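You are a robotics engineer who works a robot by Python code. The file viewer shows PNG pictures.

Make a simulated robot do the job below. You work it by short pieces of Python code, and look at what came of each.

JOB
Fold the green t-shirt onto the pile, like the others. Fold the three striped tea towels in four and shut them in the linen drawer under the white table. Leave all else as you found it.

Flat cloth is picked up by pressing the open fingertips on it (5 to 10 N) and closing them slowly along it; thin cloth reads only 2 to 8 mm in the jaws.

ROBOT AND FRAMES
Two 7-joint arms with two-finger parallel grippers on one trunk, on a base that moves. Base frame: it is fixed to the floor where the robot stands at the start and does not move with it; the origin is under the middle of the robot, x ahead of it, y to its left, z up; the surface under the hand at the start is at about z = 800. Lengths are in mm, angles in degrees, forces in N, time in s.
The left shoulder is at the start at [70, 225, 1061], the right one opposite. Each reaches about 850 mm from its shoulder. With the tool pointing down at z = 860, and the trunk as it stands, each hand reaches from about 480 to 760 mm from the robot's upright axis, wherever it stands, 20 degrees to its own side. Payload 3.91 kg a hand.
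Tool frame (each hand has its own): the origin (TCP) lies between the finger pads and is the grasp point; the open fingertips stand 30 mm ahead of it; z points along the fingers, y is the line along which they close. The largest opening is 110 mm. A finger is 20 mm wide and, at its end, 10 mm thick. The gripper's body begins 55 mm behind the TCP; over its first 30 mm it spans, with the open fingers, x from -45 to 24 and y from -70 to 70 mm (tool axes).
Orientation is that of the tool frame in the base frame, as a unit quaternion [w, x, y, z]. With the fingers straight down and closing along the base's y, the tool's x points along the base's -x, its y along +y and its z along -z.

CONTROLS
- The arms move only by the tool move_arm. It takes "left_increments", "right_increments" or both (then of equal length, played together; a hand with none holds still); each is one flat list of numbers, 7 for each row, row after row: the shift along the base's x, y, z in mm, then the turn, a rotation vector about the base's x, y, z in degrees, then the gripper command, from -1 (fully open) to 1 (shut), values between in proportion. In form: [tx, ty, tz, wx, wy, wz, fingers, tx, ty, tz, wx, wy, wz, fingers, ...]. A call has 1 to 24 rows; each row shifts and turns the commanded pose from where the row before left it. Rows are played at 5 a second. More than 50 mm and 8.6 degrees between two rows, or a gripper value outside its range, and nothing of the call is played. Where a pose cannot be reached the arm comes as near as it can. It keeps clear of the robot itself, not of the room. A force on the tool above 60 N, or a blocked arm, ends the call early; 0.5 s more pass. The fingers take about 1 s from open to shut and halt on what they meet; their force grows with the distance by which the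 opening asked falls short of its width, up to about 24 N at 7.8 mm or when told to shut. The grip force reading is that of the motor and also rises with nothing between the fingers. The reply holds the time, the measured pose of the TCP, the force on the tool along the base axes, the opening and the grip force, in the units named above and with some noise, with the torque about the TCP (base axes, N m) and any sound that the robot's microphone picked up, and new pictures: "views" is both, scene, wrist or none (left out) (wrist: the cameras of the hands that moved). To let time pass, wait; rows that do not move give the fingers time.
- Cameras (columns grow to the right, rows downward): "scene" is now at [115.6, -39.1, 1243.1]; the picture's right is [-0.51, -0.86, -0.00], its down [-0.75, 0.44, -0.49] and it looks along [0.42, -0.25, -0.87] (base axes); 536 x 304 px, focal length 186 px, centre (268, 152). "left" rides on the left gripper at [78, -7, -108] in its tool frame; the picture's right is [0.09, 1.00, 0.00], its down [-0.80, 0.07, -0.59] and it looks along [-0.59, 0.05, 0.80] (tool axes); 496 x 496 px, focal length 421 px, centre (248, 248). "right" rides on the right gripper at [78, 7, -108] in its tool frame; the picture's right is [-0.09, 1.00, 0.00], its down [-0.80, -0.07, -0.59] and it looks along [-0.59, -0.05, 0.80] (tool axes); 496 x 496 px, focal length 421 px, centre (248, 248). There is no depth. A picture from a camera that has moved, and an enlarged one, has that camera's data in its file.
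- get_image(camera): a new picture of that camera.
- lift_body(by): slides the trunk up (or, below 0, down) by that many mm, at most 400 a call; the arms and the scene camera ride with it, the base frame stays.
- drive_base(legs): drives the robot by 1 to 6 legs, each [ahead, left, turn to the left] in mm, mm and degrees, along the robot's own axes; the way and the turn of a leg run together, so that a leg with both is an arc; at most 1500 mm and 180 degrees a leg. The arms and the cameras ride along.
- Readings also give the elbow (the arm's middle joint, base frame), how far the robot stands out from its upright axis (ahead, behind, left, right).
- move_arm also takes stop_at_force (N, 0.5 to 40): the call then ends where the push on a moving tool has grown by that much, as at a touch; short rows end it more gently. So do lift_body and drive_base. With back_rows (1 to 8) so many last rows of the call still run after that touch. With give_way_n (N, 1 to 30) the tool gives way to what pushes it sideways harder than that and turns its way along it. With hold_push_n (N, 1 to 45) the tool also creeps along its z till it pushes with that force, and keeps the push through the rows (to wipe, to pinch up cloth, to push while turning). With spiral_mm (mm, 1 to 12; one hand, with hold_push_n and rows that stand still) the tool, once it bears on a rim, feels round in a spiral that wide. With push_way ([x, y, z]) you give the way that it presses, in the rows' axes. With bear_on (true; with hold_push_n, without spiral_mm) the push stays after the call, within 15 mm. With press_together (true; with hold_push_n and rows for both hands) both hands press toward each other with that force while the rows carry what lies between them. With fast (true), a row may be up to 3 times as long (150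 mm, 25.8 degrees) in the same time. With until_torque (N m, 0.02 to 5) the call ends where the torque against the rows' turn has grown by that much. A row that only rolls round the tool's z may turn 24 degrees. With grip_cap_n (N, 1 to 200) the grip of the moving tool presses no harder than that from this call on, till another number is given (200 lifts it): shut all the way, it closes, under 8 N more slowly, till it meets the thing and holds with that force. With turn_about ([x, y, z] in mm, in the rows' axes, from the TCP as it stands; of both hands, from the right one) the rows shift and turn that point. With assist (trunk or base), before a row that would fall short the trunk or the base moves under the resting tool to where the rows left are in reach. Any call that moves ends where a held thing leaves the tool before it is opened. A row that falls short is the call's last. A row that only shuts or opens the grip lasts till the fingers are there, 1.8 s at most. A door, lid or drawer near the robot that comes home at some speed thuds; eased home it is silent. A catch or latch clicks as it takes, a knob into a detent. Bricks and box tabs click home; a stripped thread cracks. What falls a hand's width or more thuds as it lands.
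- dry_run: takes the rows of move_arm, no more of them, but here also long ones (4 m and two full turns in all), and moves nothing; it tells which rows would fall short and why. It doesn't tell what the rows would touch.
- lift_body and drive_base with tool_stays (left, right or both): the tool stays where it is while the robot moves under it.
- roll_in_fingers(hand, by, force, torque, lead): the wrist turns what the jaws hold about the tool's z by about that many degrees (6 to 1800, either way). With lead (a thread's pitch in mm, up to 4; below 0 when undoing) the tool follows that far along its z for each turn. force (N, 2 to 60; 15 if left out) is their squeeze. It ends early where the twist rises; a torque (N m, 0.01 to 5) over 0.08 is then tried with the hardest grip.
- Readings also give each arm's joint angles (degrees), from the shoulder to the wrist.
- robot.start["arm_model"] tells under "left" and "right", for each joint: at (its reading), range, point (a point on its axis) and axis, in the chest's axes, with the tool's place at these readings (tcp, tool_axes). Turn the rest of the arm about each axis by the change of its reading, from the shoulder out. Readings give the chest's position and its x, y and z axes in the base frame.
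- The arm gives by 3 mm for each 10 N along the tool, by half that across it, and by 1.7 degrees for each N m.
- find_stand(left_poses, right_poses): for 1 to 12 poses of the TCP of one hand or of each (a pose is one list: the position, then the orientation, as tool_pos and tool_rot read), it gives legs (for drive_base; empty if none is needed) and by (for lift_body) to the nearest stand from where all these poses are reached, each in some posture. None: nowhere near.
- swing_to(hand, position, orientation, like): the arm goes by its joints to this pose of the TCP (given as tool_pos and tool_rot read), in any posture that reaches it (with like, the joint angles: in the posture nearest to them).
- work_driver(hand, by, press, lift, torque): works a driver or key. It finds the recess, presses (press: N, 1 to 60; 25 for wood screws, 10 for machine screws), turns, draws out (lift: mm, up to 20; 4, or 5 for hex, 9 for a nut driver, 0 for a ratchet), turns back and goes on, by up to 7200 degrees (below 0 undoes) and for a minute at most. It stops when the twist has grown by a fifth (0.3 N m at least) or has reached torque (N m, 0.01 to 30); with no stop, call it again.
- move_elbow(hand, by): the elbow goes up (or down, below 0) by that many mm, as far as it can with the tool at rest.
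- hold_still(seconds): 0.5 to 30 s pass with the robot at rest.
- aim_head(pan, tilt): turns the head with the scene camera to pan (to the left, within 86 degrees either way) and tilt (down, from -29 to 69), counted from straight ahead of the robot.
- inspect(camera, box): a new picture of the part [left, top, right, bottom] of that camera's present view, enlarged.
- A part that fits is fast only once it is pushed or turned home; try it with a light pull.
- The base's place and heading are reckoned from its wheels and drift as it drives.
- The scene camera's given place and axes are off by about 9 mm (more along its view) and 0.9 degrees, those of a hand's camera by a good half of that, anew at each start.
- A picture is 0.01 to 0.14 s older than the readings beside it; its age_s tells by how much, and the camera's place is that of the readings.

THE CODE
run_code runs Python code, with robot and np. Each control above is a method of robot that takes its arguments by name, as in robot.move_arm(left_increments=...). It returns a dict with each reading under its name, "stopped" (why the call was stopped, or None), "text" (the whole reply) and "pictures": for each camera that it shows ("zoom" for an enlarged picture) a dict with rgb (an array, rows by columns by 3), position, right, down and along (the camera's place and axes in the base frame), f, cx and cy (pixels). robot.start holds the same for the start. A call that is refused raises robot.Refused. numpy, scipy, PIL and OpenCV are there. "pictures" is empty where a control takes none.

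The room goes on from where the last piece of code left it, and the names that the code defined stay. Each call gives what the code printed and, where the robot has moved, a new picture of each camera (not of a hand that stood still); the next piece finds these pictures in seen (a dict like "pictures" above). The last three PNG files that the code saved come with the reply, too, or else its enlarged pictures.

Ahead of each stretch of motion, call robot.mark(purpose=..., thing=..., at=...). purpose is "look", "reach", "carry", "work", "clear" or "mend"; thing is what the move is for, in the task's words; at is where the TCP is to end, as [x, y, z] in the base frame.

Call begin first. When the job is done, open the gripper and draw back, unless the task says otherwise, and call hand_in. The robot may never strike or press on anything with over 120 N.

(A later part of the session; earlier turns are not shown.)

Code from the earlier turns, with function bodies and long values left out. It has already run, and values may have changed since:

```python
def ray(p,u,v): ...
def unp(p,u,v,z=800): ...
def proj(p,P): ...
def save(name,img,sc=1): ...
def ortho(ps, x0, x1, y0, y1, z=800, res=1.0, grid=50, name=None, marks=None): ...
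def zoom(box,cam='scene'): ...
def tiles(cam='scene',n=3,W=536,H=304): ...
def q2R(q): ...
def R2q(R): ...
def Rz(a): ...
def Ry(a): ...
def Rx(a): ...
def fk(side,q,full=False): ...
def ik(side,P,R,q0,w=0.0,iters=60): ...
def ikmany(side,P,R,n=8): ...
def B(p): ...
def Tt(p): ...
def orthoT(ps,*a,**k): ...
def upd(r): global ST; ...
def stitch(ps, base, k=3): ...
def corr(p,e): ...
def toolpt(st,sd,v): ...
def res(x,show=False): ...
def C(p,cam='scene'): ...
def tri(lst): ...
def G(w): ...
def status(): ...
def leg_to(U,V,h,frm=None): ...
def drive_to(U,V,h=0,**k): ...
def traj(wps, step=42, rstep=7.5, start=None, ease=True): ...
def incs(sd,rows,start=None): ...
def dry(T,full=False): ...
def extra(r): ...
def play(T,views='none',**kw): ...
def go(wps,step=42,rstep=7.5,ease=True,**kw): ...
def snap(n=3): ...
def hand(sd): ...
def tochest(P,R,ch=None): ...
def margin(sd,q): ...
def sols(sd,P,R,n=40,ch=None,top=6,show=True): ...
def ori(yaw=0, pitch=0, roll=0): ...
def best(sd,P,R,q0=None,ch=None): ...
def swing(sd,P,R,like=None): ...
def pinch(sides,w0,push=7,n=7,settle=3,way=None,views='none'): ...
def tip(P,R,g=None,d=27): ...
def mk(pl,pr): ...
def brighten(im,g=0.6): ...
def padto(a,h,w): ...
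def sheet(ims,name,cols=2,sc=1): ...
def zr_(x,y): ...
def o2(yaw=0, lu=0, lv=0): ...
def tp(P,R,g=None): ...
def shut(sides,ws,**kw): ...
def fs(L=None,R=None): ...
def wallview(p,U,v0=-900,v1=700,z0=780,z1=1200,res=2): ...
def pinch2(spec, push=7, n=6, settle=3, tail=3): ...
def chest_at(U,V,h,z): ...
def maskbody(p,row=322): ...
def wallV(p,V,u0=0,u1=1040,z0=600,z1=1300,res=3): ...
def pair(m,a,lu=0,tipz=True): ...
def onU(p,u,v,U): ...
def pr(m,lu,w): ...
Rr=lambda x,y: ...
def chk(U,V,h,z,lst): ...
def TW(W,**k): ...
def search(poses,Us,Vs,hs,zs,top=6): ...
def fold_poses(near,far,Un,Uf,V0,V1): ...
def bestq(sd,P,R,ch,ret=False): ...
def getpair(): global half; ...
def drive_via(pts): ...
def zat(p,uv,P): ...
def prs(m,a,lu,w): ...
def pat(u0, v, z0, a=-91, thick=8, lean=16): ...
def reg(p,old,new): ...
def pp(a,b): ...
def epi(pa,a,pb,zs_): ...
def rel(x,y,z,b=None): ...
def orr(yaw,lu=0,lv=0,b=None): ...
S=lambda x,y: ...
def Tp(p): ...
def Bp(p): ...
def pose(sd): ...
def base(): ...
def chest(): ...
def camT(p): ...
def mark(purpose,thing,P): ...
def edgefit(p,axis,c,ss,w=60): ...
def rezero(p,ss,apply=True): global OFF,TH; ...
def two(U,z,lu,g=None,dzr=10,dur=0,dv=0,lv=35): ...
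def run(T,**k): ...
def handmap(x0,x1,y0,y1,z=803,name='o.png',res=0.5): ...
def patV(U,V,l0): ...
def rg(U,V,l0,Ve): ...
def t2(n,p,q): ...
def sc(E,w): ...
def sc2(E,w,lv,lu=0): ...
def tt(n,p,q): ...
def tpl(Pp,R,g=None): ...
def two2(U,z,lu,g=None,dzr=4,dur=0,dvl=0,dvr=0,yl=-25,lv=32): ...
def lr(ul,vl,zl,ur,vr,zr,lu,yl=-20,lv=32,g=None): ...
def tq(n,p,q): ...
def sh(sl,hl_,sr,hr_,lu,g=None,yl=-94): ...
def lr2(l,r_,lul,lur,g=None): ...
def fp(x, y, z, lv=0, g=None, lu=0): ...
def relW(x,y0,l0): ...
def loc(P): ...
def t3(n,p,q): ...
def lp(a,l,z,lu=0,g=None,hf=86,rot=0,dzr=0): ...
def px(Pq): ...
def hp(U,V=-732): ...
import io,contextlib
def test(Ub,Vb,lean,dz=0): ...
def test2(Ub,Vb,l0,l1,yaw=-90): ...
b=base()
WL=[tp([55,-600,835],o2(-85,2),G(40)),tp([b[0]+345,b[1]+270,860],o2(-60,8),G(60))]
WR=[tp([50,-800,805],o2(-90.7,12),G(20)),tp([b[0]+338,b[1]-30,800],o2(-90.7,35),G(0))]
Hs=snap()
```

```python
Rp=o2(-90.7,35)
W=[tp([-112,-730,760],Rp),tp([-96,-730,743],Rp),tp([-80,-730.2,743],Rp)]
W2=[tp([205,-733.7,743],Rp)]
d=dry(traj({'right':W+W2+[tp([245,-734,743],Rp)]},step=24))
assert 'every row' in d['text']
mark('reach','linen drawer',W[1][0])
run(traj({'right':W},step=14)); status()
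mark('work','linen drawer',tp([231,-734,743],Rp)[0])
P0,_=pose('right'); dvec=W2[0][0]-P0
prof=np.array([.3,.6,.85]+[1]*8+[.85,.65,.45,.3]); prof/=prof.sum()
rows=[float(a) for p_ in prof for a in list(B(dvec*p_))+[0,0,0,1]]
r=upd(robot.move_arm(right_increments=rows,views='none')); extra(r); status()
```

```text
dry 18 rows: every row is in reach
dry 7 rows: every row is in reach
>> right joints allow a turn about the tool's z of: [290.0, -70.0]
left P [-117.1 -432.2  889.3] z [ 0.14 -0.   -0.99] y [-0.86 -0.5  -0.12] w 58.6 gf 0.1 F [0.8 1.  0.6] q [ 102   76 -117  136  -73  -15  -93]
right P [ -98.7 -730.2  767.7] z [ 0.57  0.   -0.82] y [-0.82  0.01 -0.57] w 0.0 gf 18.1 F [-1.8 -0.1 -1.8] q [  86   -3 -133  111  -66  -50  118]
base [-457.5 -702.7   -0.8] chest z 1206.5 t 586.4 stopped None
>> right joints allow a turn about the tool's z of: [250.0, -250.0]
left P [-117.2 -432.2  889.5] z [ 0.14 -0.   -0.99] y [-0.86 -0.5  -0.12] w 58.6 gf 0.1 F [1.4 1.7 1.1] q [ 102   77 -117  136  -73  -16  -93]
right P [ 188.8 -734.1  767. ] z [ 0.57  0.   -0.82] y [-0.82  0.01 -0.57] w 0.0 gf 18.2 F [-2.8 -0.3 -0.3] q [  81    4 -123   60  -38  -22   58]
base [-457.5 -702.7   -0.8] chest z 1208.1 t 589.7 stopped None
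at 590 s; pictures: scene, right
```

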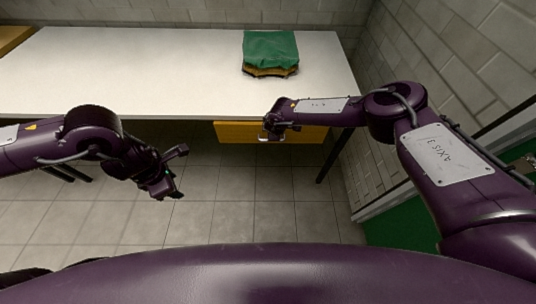

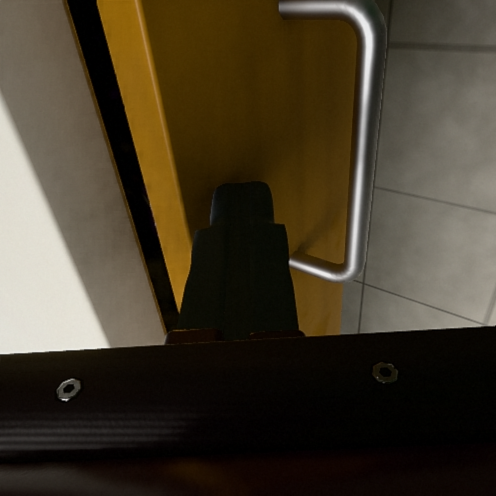

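```python
dv=np.array([4.0,-0.05,0])
r=upd(robot.move_arm(right_increments=[float(a) for a in list(B(dv))+[0,0,0,1]]*12,stop_at_force=9,views='none')); extra(r); print(r['stopped']); status()
P,R=pose('right'); print('tips',P+30*R[:,2]); print(r['text'][:300])
```

```text
>> right joints allow a turn about the tool's z of: [250.0, -250.0] | heard: thud | stopped in row 9 (right hand): the force on the tool changed by as much as was asked; the commanded pose now lies on the row's line, as far along as the tool got
stopped in row 9 (right hand): the force on the tool changed by as much as was asked; the commanded pose now lies on the row's line, as far along as the tool got
left P [-117.3 -432.4  889.6] z [ 0.14 -0.   -0.99] y [-0.86 -0.5  -0.12] w 58.6 gf 0.0 F [-0.8  1.   0.4] q [ 102   77 -117  136  -73  -16  -93]
right P [ 213.1 -734.4  767. ] z [ 0.57 -0.   -0.82] y [-0.82  0.01 -0.57] w 0.0 gf 18.1 F [-4.6 -1.6 -0.9] q [  79    1 -122   51  -38  -18   55]
base [-457.4 -702.7   -0.8] chest z 1208.1 t 592.0 stopped stopped in row 9 (right hand): the force on the tool changed by as much as was asked; the commanded pose now lies on the row's line, as far along as the tool got
tips [ 230.2 -734.5  742.3]
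t: 592.0
left_tool_pos: [-174.4, -417.3, 889.6]
left_tool_rot: [-0.029, 0.827, -0.557, 0.064]
left_wrist_force: [-0.7, 1.1, 0.4]
left_moment: [-0.17, -0.04, -0.17]
left_grip_width: 58.6
left_gripper_force: 0.0
left_joint angles: [102.1, 76.6, -116.9, 135.8, -72.7, -15.6, -92.8]
left_elbow: [-318.0,
at 592 s; pictures: scene, right
```

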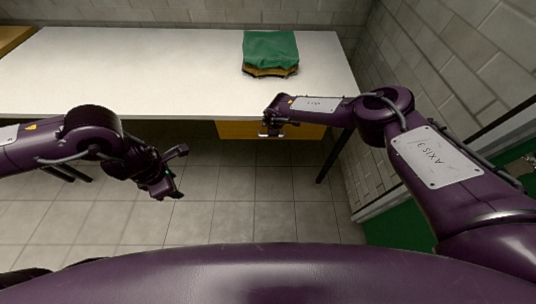

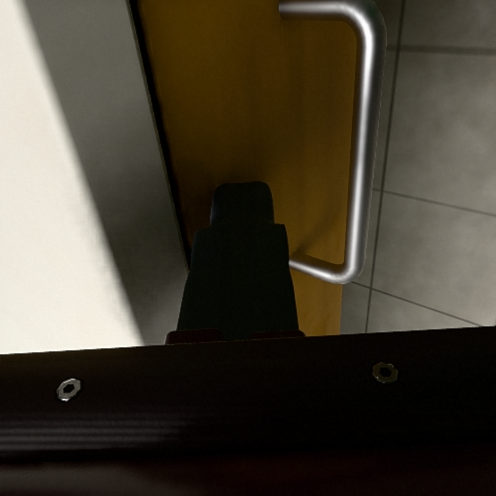

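```python
b=base()
W=[tp([175,-745,755],o2(-90.7,33),G(15)),tp([20,-880,820],o2(-85,20),G(50)),tp([b[0]+380,b[1]-255,858],o2(-80,10),G(60))]
mark('clear','linen drawer',W[-1][0])
run(traj({'right':W},step=42)); status()
Hs=snap(); save('s.png',brighten(Hs['rgb'],0.85))
c4=zoom([200,105,340,160],'scene'); c5=zoom([228,22,312,84],'scene')
sheet([brighten(c4['rgb'],0.7),brighten(c5['rgb'],0.7)],'za.png',2,1.6)
```

```text
dry 11 rows: every row is in reach
>> right joints allow a turn about the tool's z of: [120.0, -220.0]
left P [-117.  -432.9  889.7] z [ 0.14 -0.   -0.99] y [-0.86 -0.5  -0.12] w 58.6 gf 0.2 F [ 0.2 -0.2  0.6] q [ 102   76 -117  136  -72  -16  -93]
right P [ -81.8 -957.7  888. ] z [ 0.18  0.01 -0.98] y [-0.97 -0.17 -0.17] w 58.2 gf 0.1 F [0.2 0.8 0. ] q [ 107   67 -123  130  -67  -14   49]
base [-457.5 -702.7   -0.8] chest z 1208.8 t 594.6 stopped None
tile 536 304
at 595 s; pictures: scene, right, s.png, za.png
```

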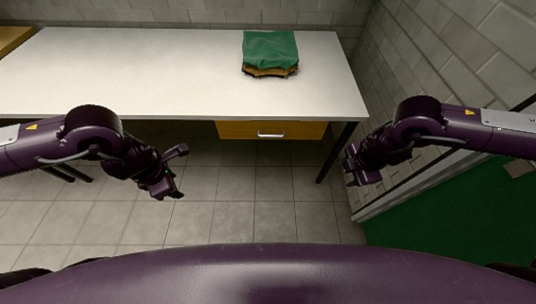

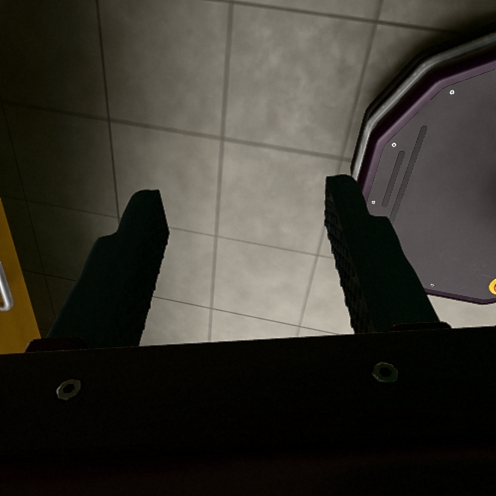

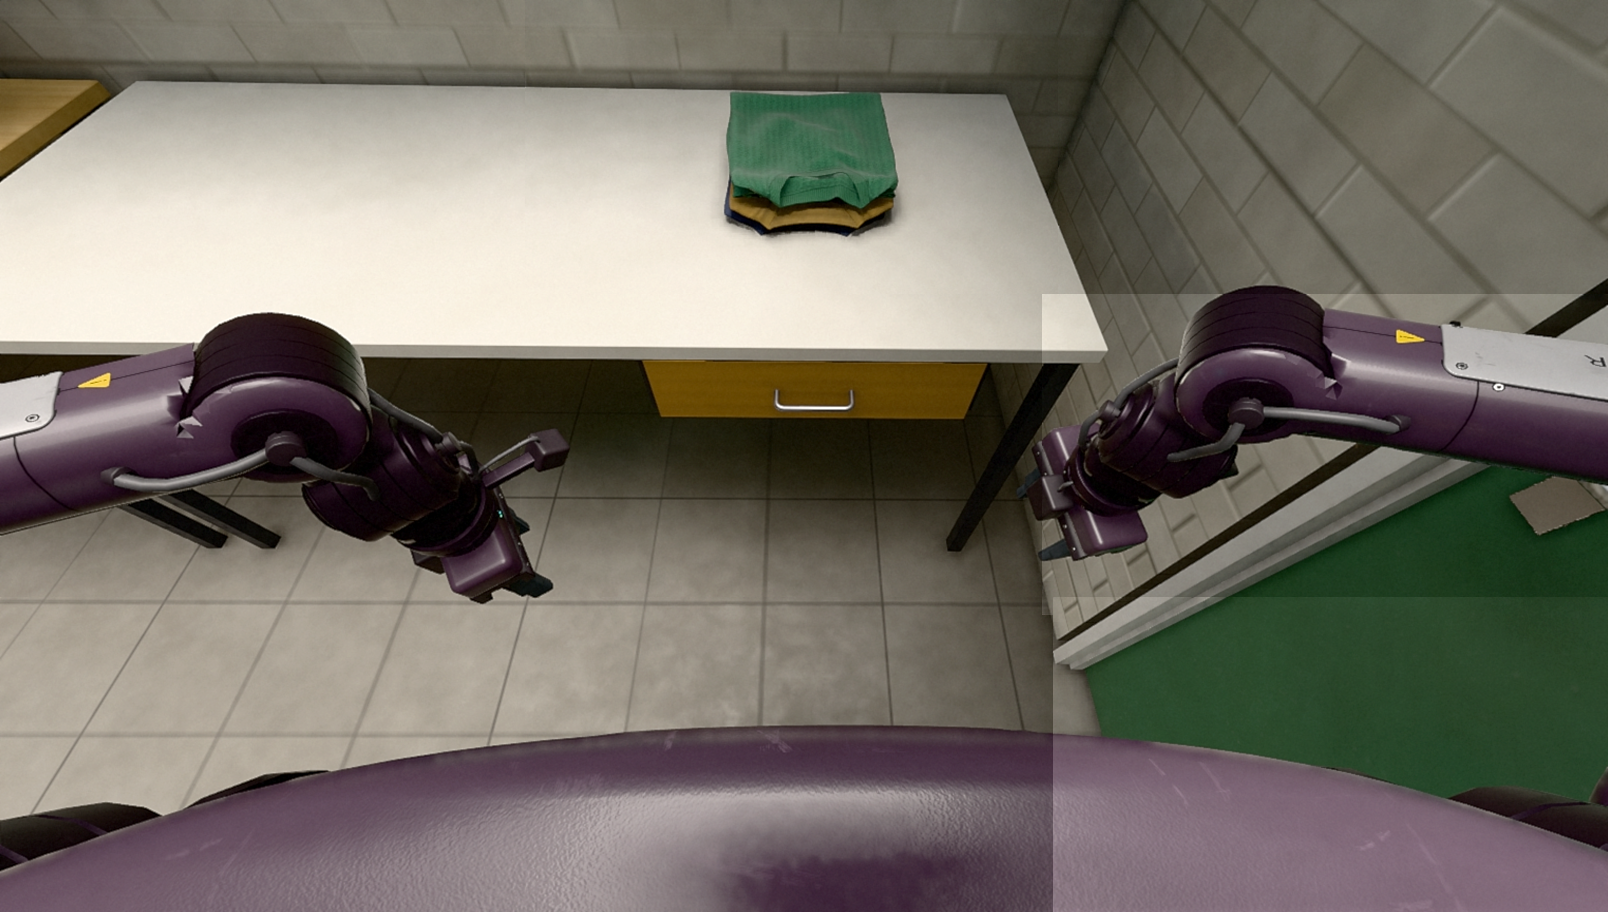

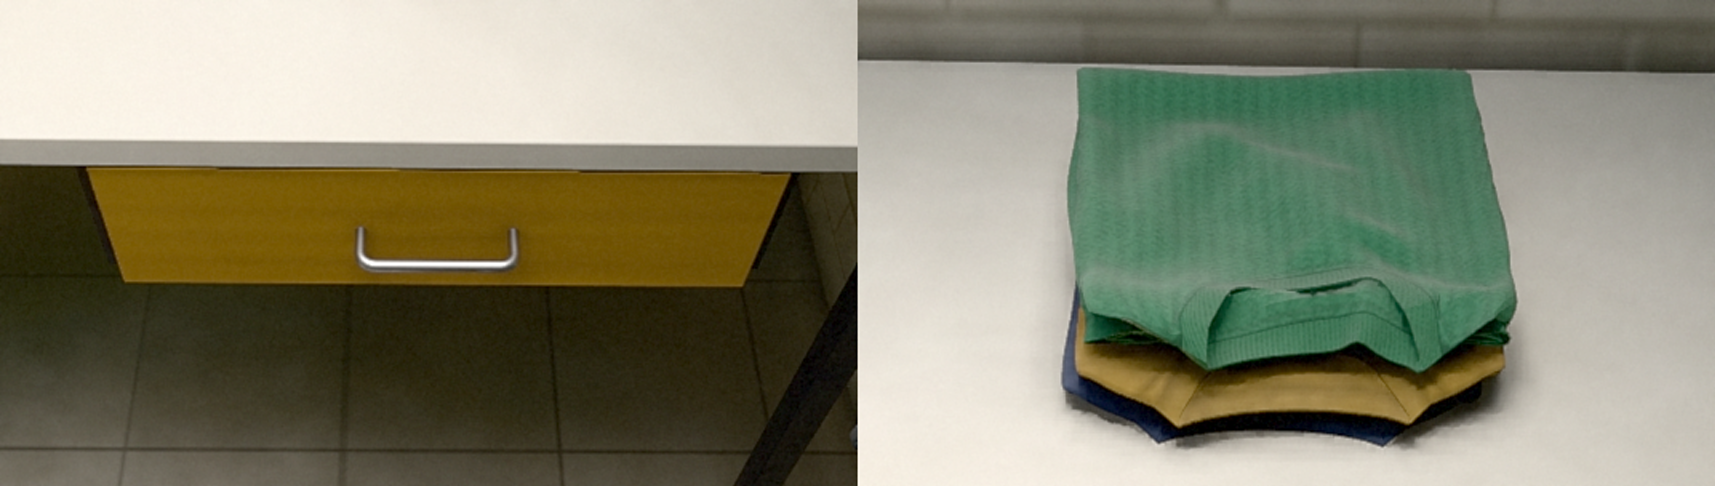

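```python
cs=C(c4,'scene')
bar=unp(cs,438/1.6,265/1.6,695); edge=unp(cs,438/1.6,143/1.6,798.5); top=unp(cs,438/1.6,171/1.6,765)
print(bar,edge,top,'bar ahead of edge',edge[0]-bar[0],'(at the start 32.5)')
```

```text
[ 204.3 -731.8  695. ] [ 233.5 -729.5  798.5] [ 237.5 -730.6  765. ] bar ahead of edge 29.234802797355087 (at the start 32.5)
at 595 s; pictures: none, as the robot has not moved
```

Request:
hand_in()

```text
Handed in.
```

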